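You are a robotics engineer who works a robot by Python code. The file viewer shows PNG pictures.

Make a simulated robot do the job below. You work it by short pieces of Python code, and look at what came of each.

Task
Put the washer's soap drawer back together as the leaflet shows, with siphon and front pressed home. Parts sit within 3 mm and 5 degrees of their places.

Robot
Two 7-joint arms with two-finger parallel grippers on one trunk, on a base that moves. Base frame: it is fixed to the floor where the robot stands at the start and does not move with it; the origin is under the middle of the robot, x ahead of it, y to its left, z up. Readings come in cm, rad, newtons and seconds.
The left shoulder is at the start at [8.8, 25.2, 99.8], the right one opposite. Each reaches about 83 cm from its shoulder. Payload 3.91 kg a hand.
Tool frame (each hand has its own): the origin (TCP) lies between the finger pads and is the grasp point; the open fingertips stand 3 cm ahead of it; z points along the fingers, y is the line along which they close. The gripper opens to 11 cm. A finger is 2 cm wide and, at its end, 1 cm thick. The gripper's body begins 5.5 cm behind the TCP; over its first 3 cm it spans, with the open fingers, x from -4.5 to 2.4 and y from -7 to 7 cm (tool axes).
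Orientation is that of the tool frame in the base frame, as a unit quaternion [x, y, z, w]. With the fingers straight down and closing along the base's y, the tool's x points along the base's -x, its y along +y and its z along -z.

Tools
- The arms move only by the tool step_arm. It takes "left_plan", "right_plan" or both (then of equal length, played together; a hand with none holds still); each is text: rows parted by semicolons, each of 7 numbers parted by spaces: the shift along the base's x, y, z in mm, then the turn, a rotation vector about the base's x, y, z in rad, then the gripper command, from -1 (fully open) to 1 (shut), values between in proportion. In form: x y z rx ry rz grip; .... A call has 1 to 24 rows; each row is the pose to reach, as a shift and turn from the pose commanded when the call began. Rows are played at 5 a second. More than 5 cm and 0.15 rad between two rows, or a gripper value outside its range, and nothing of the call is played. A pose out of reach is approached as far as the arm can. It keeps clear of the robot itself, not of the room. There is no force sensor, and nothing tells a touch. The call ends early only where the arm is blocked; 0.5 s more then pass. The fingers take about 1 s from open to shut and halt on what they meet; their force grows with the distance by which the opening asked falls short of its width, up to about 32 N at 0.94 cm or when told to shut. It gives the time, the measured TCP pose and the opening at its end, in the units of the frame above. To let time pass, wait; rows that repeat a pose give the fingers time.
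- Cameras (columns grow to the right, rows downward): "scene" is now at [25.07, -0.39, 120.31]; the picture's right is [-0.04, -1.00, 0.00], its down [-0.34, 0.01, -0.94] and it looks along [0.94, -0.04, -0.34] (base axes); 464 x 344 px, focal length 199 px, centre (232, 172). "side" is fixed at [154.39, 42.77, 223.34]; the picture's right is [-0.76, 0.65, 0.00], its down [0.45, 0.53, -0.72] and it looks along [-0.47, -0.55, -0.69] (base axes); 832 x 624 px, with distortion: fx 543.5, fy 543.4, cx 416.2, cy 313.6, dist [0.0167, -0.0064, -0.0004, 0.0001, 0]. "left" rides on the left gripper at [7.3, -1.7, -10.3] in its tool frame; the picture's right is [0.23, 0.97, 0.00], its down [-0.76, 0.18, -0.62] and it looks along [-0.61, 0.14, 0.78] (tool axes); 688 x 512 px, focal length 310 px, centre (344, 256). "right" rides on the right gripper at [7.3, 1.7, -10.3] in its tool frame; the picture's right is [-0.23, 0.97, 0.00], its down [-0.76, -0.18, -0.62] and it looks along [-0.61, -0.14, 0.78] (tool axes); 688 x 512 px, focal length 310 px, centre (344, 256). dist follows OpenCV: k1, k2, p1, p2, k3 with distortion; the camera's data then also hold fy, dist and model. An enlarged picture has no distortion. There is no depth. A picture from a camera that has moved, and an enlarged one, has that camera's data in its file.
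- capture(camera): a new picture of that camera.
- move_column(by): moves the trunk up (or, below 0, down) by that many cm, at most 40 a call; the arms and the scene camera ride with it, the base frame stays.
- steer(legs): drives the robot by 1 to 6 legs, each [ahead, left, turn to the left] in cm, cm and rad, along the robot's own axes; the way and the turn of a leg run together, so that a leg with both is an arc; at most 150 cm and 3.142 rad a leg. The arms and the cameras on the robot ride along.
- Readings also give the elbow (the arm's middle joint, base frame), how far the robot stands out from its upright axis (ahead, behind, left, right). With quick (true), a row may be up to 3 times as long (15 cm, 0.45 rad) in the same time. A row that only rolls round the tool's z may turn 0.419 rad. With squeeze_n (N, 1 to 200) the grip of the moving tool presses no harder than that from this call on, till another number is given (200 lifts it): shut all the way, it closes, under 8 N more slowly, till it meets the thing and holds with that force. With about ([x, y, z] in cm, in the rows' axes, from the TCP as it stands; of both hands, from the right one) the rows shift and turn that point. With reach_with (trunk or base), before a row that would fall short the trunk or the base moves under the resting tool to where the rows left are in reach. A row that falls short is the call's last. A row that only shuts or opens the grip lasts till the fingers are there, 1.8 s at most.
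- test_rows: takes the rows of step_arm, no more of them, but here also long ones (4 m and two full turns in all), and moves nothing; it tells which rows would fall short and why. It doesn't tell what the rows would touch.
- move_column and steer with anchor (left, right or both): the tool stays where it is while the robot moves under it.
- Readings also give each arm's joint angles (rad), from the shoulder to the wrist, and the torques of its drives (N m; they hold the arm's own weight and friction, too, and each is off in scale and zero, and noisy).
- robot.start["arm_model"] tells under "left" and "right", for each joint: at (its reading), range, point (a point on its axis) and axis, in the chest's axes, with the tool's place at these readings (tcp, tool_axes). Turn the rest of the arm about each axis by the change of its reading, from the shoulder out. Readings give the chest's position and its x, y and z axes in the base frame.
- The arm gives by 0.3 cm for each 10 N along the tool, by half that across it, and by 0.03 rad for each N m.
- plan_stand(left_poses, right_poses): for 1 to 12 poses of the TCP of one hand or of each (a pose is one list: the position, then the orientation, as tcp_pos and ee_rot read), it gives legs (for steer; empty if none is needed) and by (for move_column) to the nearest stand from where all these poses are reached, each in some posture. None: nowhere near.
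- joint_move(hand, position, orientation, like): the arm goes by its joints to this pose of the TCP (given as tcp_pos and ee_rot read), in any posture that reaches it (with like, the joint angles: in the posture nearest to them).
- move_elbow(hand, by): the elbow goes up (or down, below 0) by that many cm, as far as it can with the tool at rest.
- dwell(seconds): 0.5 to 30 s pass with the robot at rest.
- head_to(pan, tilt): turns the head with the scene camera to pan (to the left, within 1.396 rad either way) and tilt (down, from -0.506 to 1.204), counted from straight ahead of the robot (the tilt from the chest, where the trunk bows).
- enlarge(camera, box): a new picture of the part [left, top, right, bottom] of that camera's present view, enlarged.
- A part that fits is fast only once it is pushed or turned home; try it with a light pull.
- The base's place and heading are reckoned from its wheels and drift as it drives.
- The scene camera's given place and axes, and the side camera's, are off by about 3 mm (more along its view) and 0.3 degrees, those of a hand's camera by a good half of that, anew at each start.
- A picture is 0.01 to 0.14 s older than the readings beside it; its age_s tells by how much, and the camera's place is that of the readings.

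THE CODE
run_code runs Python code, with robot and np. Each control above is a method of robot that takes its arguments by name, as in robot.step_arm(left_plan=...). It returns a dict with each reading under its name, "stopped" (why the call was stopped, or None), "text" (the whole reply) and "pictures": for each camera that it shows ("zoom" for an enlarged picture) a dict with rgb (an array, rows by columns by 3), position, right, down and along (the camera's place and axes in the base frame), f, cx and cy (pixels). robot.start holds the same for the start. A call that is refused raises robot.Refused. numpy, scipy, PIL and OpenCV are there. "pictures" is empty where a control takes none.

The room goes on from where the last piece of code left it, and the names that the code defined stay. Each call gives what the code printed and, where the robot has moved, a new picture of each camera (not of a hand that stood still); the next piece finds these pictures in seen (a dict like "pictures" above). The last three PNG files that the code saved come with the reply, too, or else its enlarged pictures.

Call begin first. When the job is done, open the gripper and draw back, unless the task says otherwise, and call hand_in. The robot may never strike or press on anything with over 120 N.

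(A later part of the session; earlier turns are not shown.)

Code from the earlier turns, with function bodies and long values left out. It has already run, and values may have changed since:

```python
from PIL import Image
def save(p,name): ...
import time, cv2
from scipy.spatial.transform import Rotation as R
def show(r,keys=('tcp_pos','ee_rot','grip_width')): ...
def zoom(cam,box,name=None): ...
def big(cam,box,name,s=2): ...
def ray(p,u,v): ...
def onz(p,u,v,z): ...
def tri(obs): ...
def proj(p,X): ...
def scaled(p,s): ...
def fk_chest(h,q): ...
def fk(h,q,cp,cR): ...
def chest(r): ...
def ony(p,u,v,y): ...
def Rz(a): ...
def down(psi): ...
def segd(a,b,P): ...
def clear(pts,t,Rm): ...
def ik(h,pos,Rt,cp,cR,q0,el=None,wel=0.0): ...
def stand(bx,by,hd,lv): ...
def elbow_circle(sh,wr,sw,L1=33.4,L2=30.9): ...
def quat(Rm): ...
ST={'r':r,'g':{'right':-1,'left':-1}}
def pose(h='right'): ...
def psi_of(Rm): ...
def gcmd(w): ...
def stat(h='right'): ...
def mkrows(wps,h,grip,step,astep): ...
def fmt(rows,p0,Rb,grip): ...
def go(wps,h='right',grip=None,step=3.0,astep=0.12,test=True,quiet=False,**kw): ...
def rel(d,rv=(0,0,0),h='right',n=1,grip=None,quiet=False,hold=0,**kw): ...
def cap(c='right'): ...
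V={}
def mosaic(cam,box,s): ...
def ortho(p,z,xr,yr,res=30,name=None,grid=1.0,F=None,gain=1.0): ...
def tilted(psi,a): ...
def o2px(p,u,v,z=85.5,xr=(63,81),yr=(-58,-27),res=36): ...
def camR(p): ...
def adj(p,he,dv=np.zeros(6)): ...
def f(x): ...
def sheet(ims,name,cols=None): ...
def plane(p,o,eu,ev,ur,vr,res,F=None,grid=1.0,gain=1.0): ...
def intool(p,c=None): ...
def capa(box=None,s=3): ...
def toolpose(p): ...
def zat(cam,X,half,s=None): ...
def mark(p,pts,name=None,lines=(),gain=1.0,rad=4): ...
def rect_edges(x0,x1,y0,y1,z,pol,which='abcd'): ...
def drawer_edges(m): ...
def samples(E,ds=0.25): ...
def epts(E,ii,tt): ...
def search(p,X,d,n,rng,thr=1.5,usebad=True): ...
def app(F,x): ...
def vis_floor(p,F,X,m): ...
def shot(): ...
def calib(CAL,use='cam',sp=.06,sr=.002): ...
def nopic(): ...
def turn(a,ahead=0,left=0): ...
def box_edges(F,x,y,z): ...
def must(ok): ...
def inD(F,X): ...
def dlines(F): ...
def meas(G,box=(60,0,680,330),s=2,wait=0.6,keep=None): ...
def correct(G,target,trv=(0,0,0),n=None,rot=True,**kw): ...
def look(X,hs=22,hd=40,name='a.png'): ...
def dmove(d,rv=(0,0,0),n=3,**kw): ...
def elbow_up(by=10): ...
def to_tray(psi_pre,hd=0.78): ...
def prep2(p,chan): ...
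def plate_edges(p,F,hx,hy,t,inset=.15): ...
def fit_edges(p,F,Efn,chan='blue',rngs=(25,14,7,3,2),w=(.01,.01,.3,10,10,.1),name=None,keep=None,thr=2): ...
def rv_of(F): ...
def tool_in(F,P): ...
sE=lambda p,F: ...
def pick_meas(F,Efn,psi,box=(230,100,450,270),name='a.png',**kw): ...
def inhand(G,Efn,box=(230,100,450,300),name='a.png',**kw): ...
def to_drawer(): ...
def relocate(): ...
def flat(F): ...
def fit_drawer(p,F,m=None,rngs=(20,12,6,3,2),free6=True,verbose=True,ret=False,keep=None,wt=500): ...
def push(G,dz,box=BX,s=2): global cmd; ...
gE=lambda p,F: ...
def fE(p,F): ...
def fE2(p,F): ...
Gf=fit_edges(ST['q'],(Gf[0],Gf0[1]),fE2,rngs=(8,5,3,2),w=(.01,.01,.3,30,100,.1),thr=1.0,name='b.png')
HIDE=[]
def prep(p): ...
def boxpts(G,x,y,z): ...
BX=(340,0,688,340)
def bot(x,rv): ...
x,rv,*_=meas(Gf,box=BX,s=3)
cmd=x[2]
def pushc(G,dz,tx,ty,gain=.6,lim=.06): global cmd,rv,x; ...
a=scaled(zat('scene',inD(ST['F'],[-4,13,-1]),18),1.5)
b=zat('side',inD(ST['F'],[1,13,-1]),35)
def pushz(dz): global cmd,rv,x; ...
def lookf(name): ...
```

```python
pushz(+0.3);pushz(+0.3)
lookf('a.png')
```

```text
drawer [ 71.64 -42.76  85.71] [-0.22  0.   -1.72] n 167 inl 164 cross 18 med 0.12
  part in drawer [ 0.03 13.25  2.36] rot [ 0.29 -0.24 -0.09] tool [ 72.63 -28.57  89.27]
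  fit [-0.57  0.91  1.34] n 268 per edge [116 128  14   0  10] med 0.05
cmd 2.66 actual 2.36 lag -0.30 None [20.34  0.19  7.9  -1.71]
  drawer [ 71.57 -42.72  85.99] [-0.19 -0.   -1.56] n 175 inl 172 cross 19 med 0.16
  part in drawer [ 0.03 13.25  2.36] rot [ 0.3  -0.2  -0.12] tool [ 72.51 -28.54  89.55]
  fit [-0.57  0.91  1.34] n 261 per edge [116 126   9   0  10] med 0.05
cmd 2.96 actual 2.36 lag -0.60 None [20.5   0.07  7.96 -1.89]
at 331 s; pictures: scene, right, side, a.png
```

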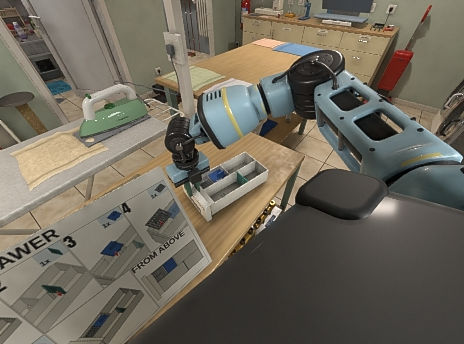

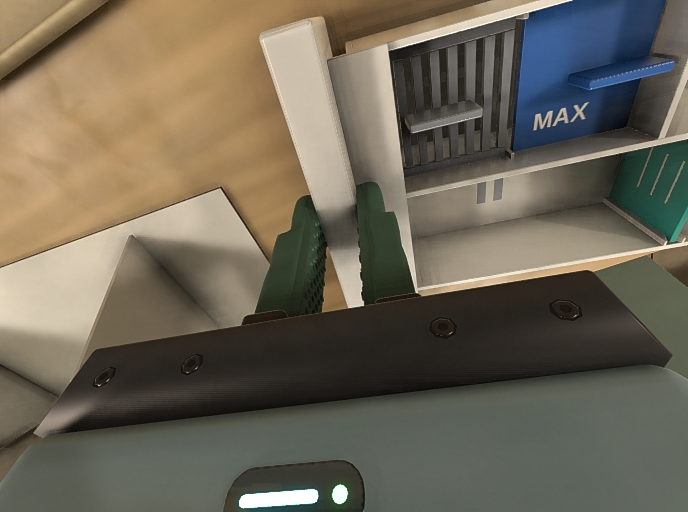

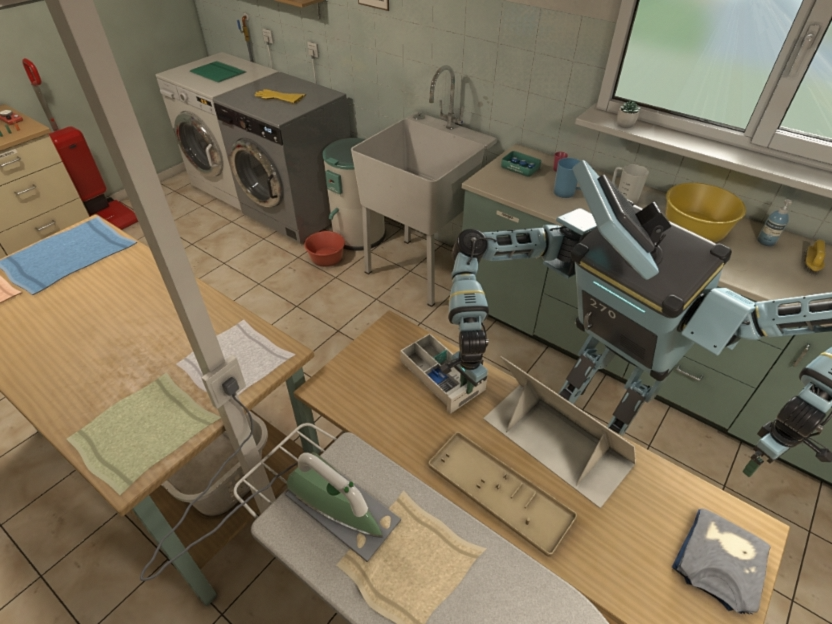

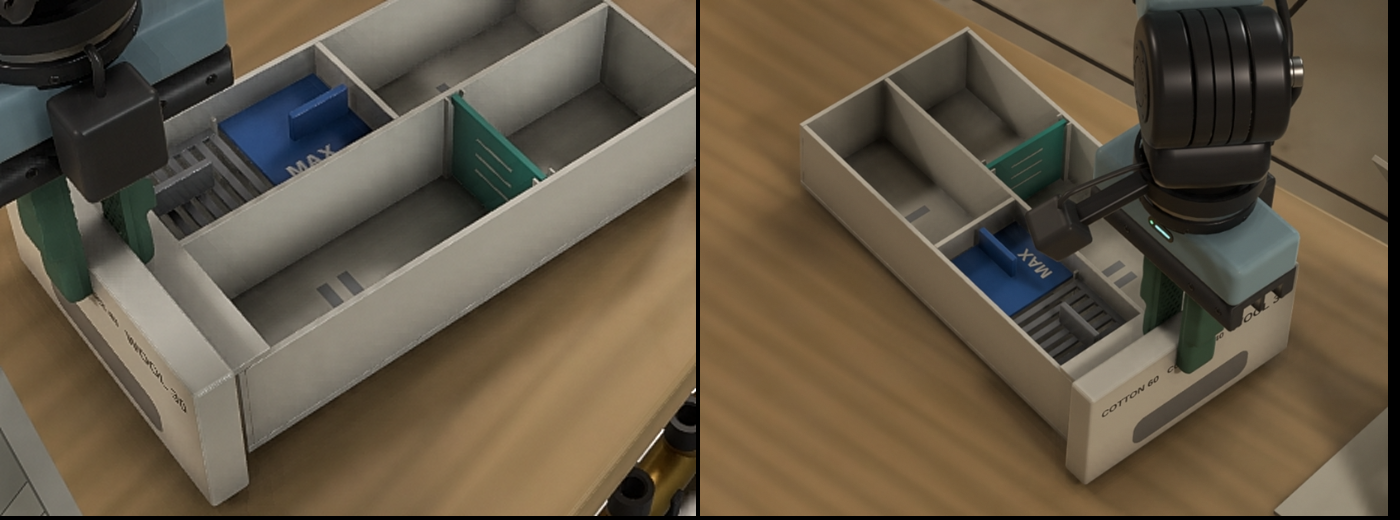

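```python
dmove([0,0,-0.62],n=4)
rel([0,0,0],grip=gcmd(3.6),hold=5)
ST['F']=flat(ST['F'])
dmove([0,0,3.2],n=4)
HIDE[:]=[]
must(go([(inD(ST['F'],[5,8,9]),down(178.4)),(inD(ST['F'],[3,2,17]),down(-170))],step=2))
rel([0,0,0],grip=-1,hold=4)
ST['r']=robot.dwell(seconds=1.5)
P=capa([120,20,560,300],3)
F=fit_drawer(P,(np.array([*ST['F'][0][:2],85.55]),ST['F'][1]),keep=lambda X:X[:,1]<10.8);ST['F']=F;V['e1']=P;V['e1F']=F
ortho(P,0,(-9.5,9.5),(-14,17),44,'a.png',F=F,grid=1,gain=1.15)
print('siphon');G=fit_edges(P,(inD(F,[3.25,2.78,-1.69]),F[1]),lambda p,F_:[e for e in plate_edges(p,F_,2.855,2.605,.2)],rngs=(6,3,2),w=(.01,.01,300,300,300,.1))
print(F[1].T@(G[0]-F[0]),np.degrees(R.from_matrix(F[1].T@G[1]).as_rotvec()))
sheet([ortho(P,2.25,(-9,9),(10,17),44,F=F,grid=1),ortho(P,0.32,(-9,9),(10,17),44,F=F,grid=1),ortho(P,-1.55,(-9,9),(-4.5,12),44,F=F,grid=1,gain=1.4)],'b.png') if False else Image.fromarray(np.hstack([ortho(P,2.25,(-9,9),(10,17),44,F=F,grid=1),ortho(P,0.32,(-9,9),(10,17),44,F=F,grid=1),ortho(P,-1.55,(-9,9),(-4.5,12),44,F=F,grid=1,gain=1.4)])).save('b.png')
```

```text
t=331.9 right p=[ 72.45 -28.47  89.15] psi=178.51 tilt=[-0.69 -0.22] w=1.64 q=[ 2.08  0.6  -2.07  1.6  -1.48  1.15  0.99] el=[ 54.02 -49.58 120.94] clr=[28.4  5.6  3.1  5.3 11.1] stop=None
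t=333.5 right p=[ 72.45 -28.46  89.15] psi=178.51 tilt=[-0.69 -0.22] w=3.55 q=[ 2.08  0.6  -2.07  1.6  -1.48  1.15  0.99] el=[ 54.02 -49.58 120.94] clr=[28.3  5.5  3.   5.3 11. ] stop=None
t=334.7 right p=[ 72.37 -28.5   92.28] psi=178.51 tilt=[-0.69 -0.22] w=3.55 q=[ 2.14  0.62 -2.06  1.63 -1.44  1.19  0.99] el=[ 53.61 -49.91 122.47] clr=[29.6  6.8  3.1  3.8  9.9] stop=None
t=337.4 right p=[ 74.74 -40.86 103.01] psi=-170.24 tilt=[-0.24  0.09] w=3.55 q=[ 2.27  0.84 -1.99  1.52 -1.34  1.43  0.45] el=[ 48.1  -55.93 125.72] clr=[36.1 20.5 16.3 12.8 20. ] stop=None
t=339.1 right p=[ 74.72 -40.89 103.  ] psi=-170.24 tilt=[-0.24  0.09] w=10.95 q=[ 2.27  0.84 -1.99  1.52 -1.34  1.43  0.45] el=[ 48.1  -55.93 125.72] clr=[36.1 20.5 16.4 12.9 20.1] stop=None
  drawer [ 71.61 -42.67  85.59] [-0.01 -0.11 -1.59] n 563 inl 552 cross 144 med 0.34
siphon
  fit [ 74.95 -39.95  83.91] n 167 per edge [56 54  0 57] med 0.37
[ 3.25  2.81 -1.69] [ 0.24 -0.14 -0.11]
at 341 s; pictures: scene, right, side, a.png, b.png
```

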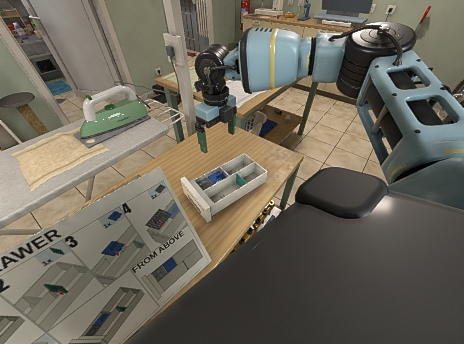

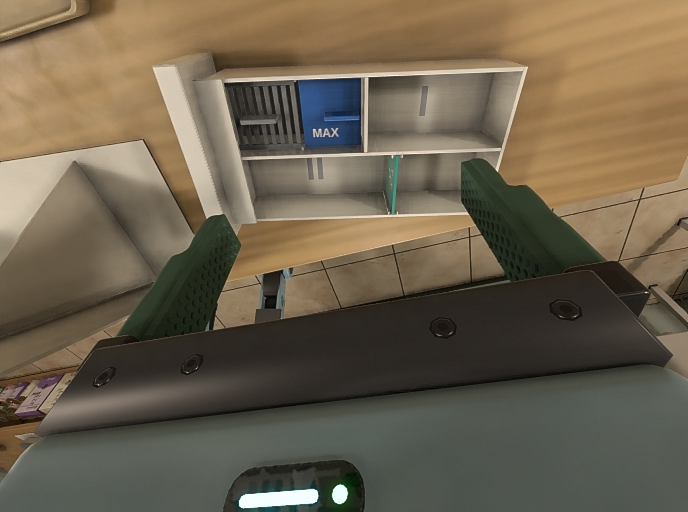

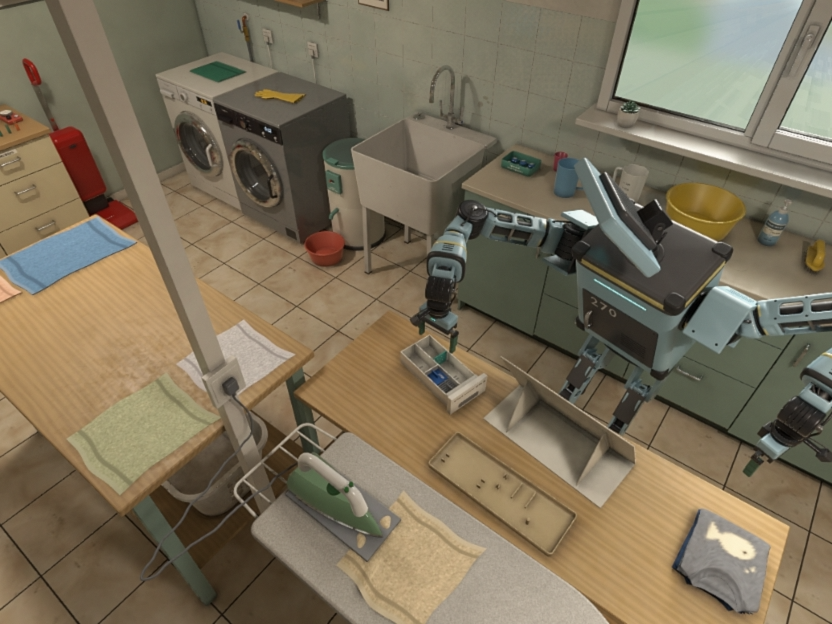

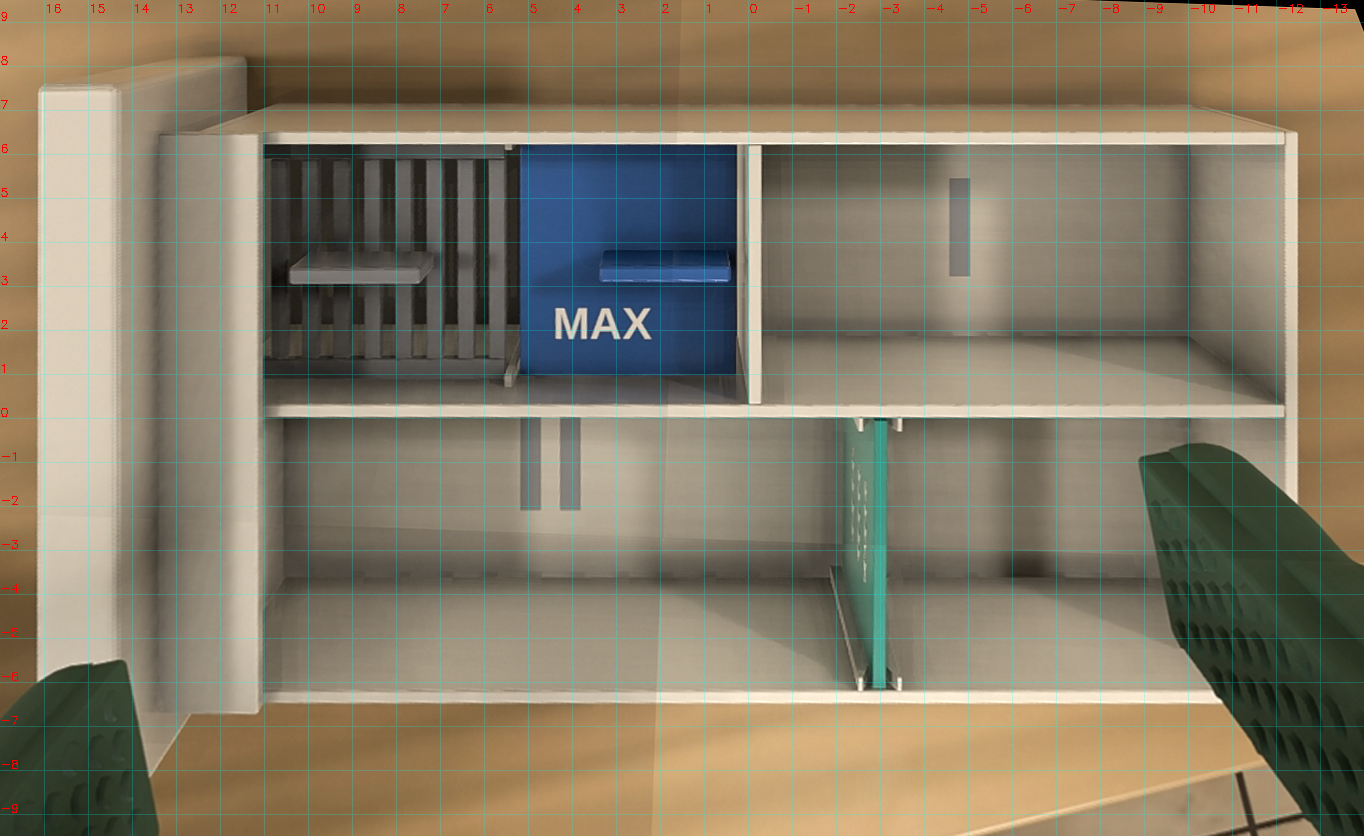

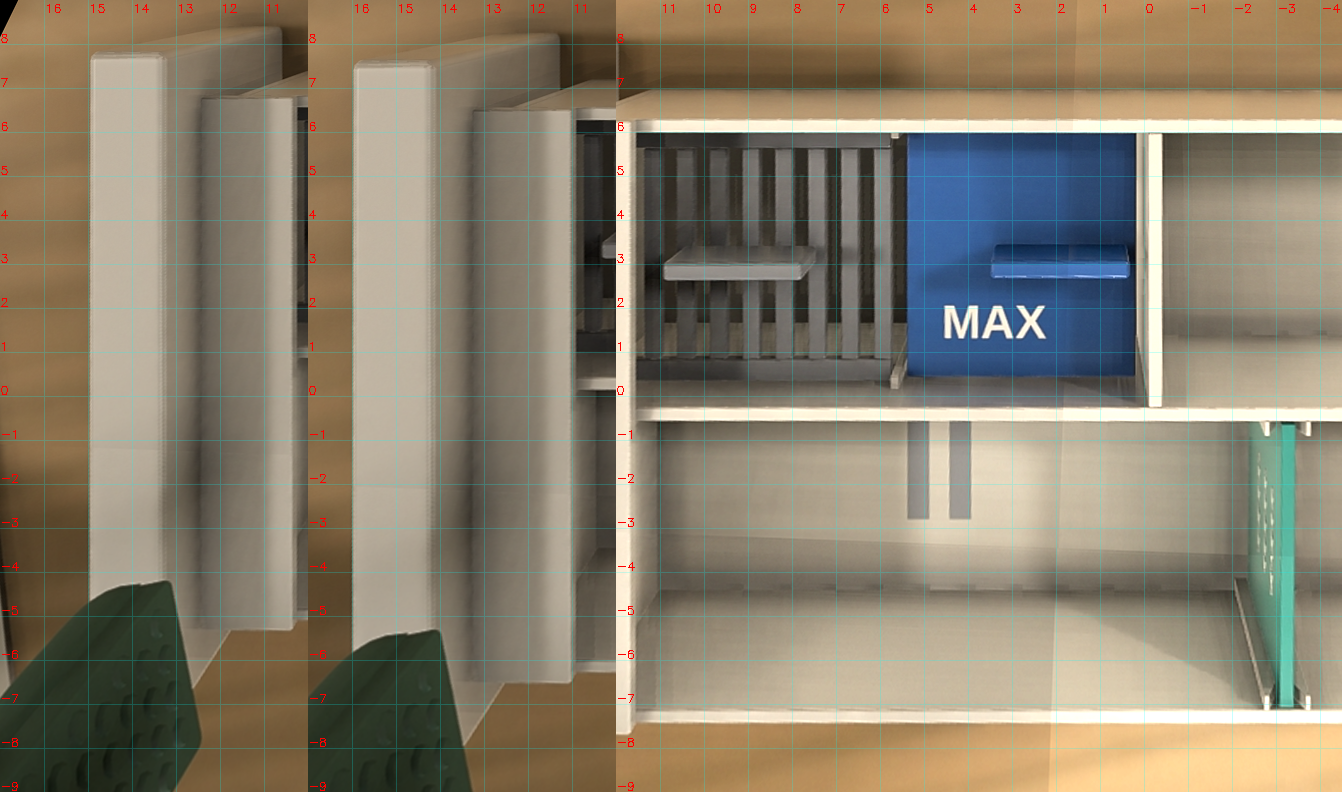

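```python
must(go([([68,-45,112],down(-150)),([57,-43,116],down(-120))]))
ST['r']=robot.dwell(seconds=2)
now=cap('side')['rgb'].astype(np.uint8);then=robot.start['pictures']['side']['rgb'].astype(np.uint8)
crop=lambda im:cv2.resize(im[300:624,270:800],None,fx=1.2,fy=1.2)
df=np.clip(cv2.absdiff(cv2.GaussianBlur(now,(3,3),0),cv2.GaussianBlur(then,(3,3),0))*3.0,0,255).astype(np.uint8)
sheet([crop(then),crop(now),crop(df)],'a.png')
save(zat('side',inD(ST['F'],[0,1,-2]),60),'b.png')
```

```text
t=342.9 right p=[ 57.04 -42.97 116.1 ] psi=-120.16 tilt=[-0.1  -0.06] w=10.95 q=[ 2.63  1.25 -1.81  2.09 -1.18  1.82 -0.17] el=[ 36.03 -63.92 126.53] clr=[39.1 33.4 26.4 26.6 23.2] stop=None
at 345 s; pictures: scene, right, side, a.png, b.png
```

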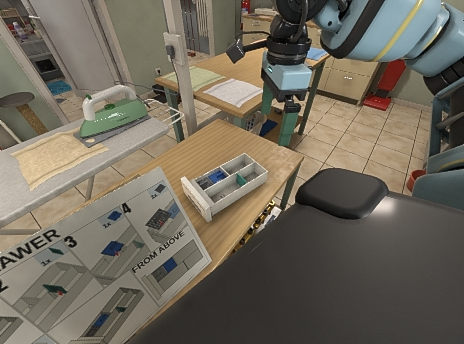

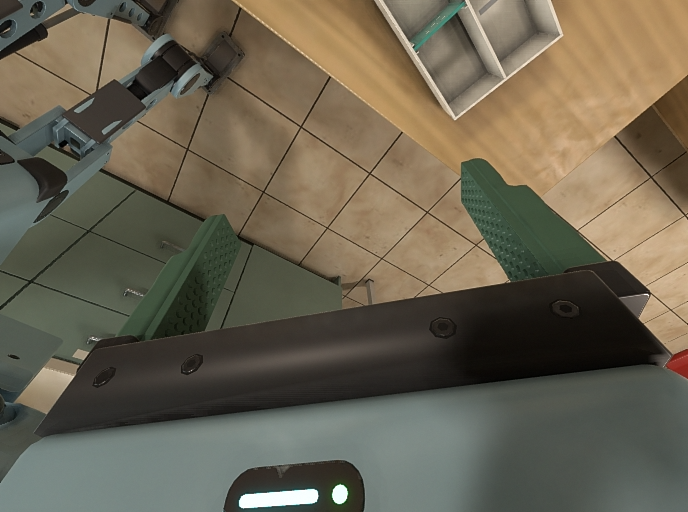

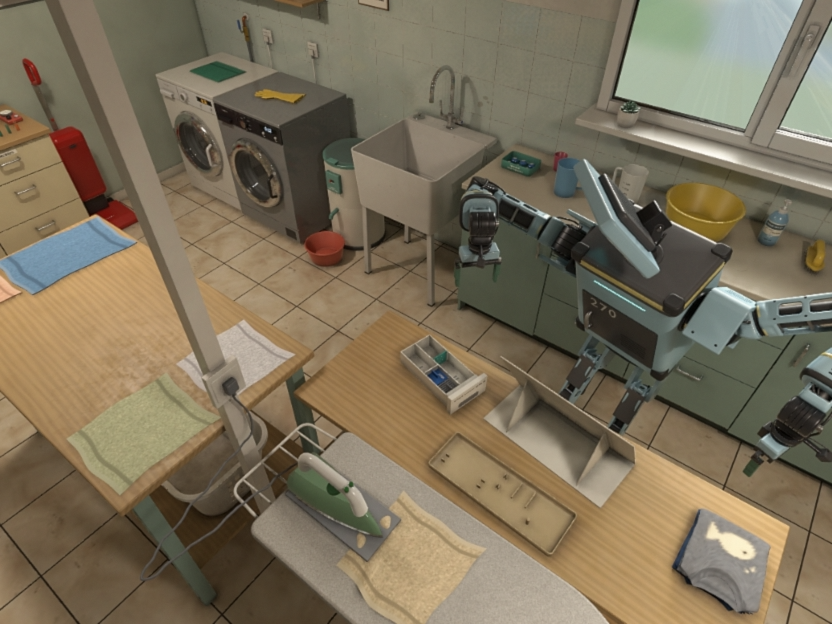

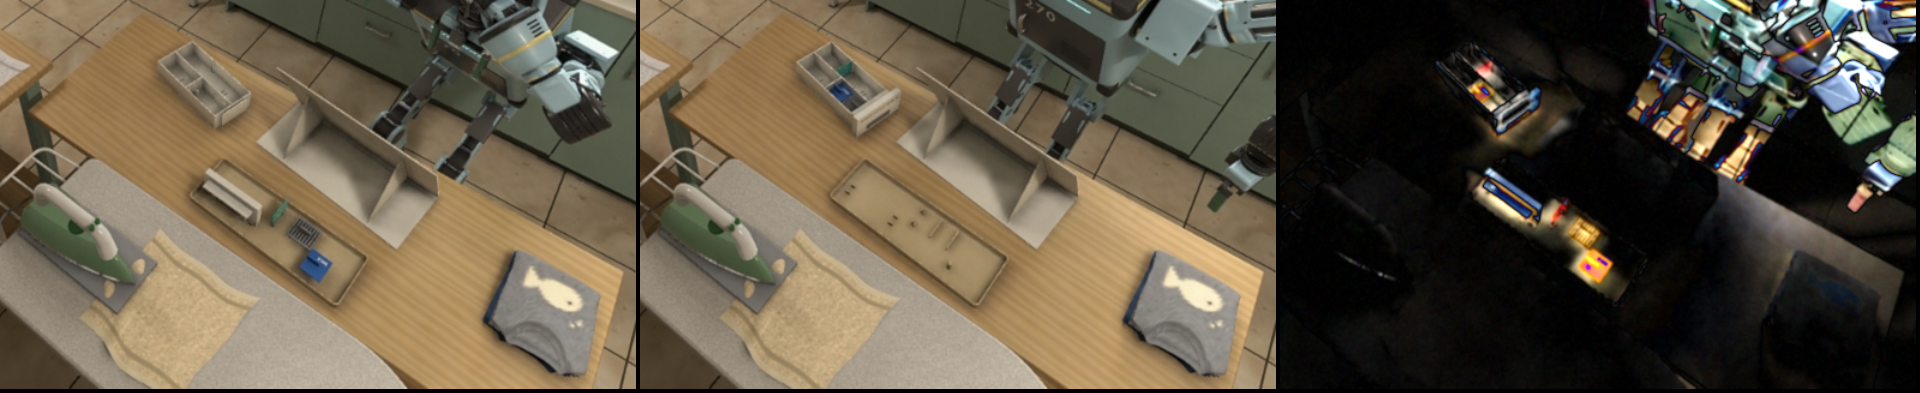

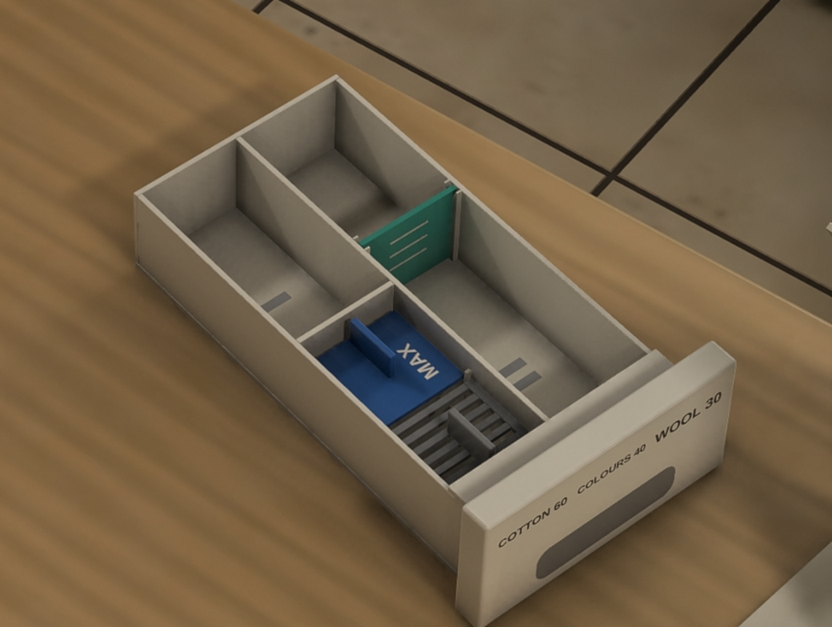

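Request:
hand_in()

```text
Handed in.
```

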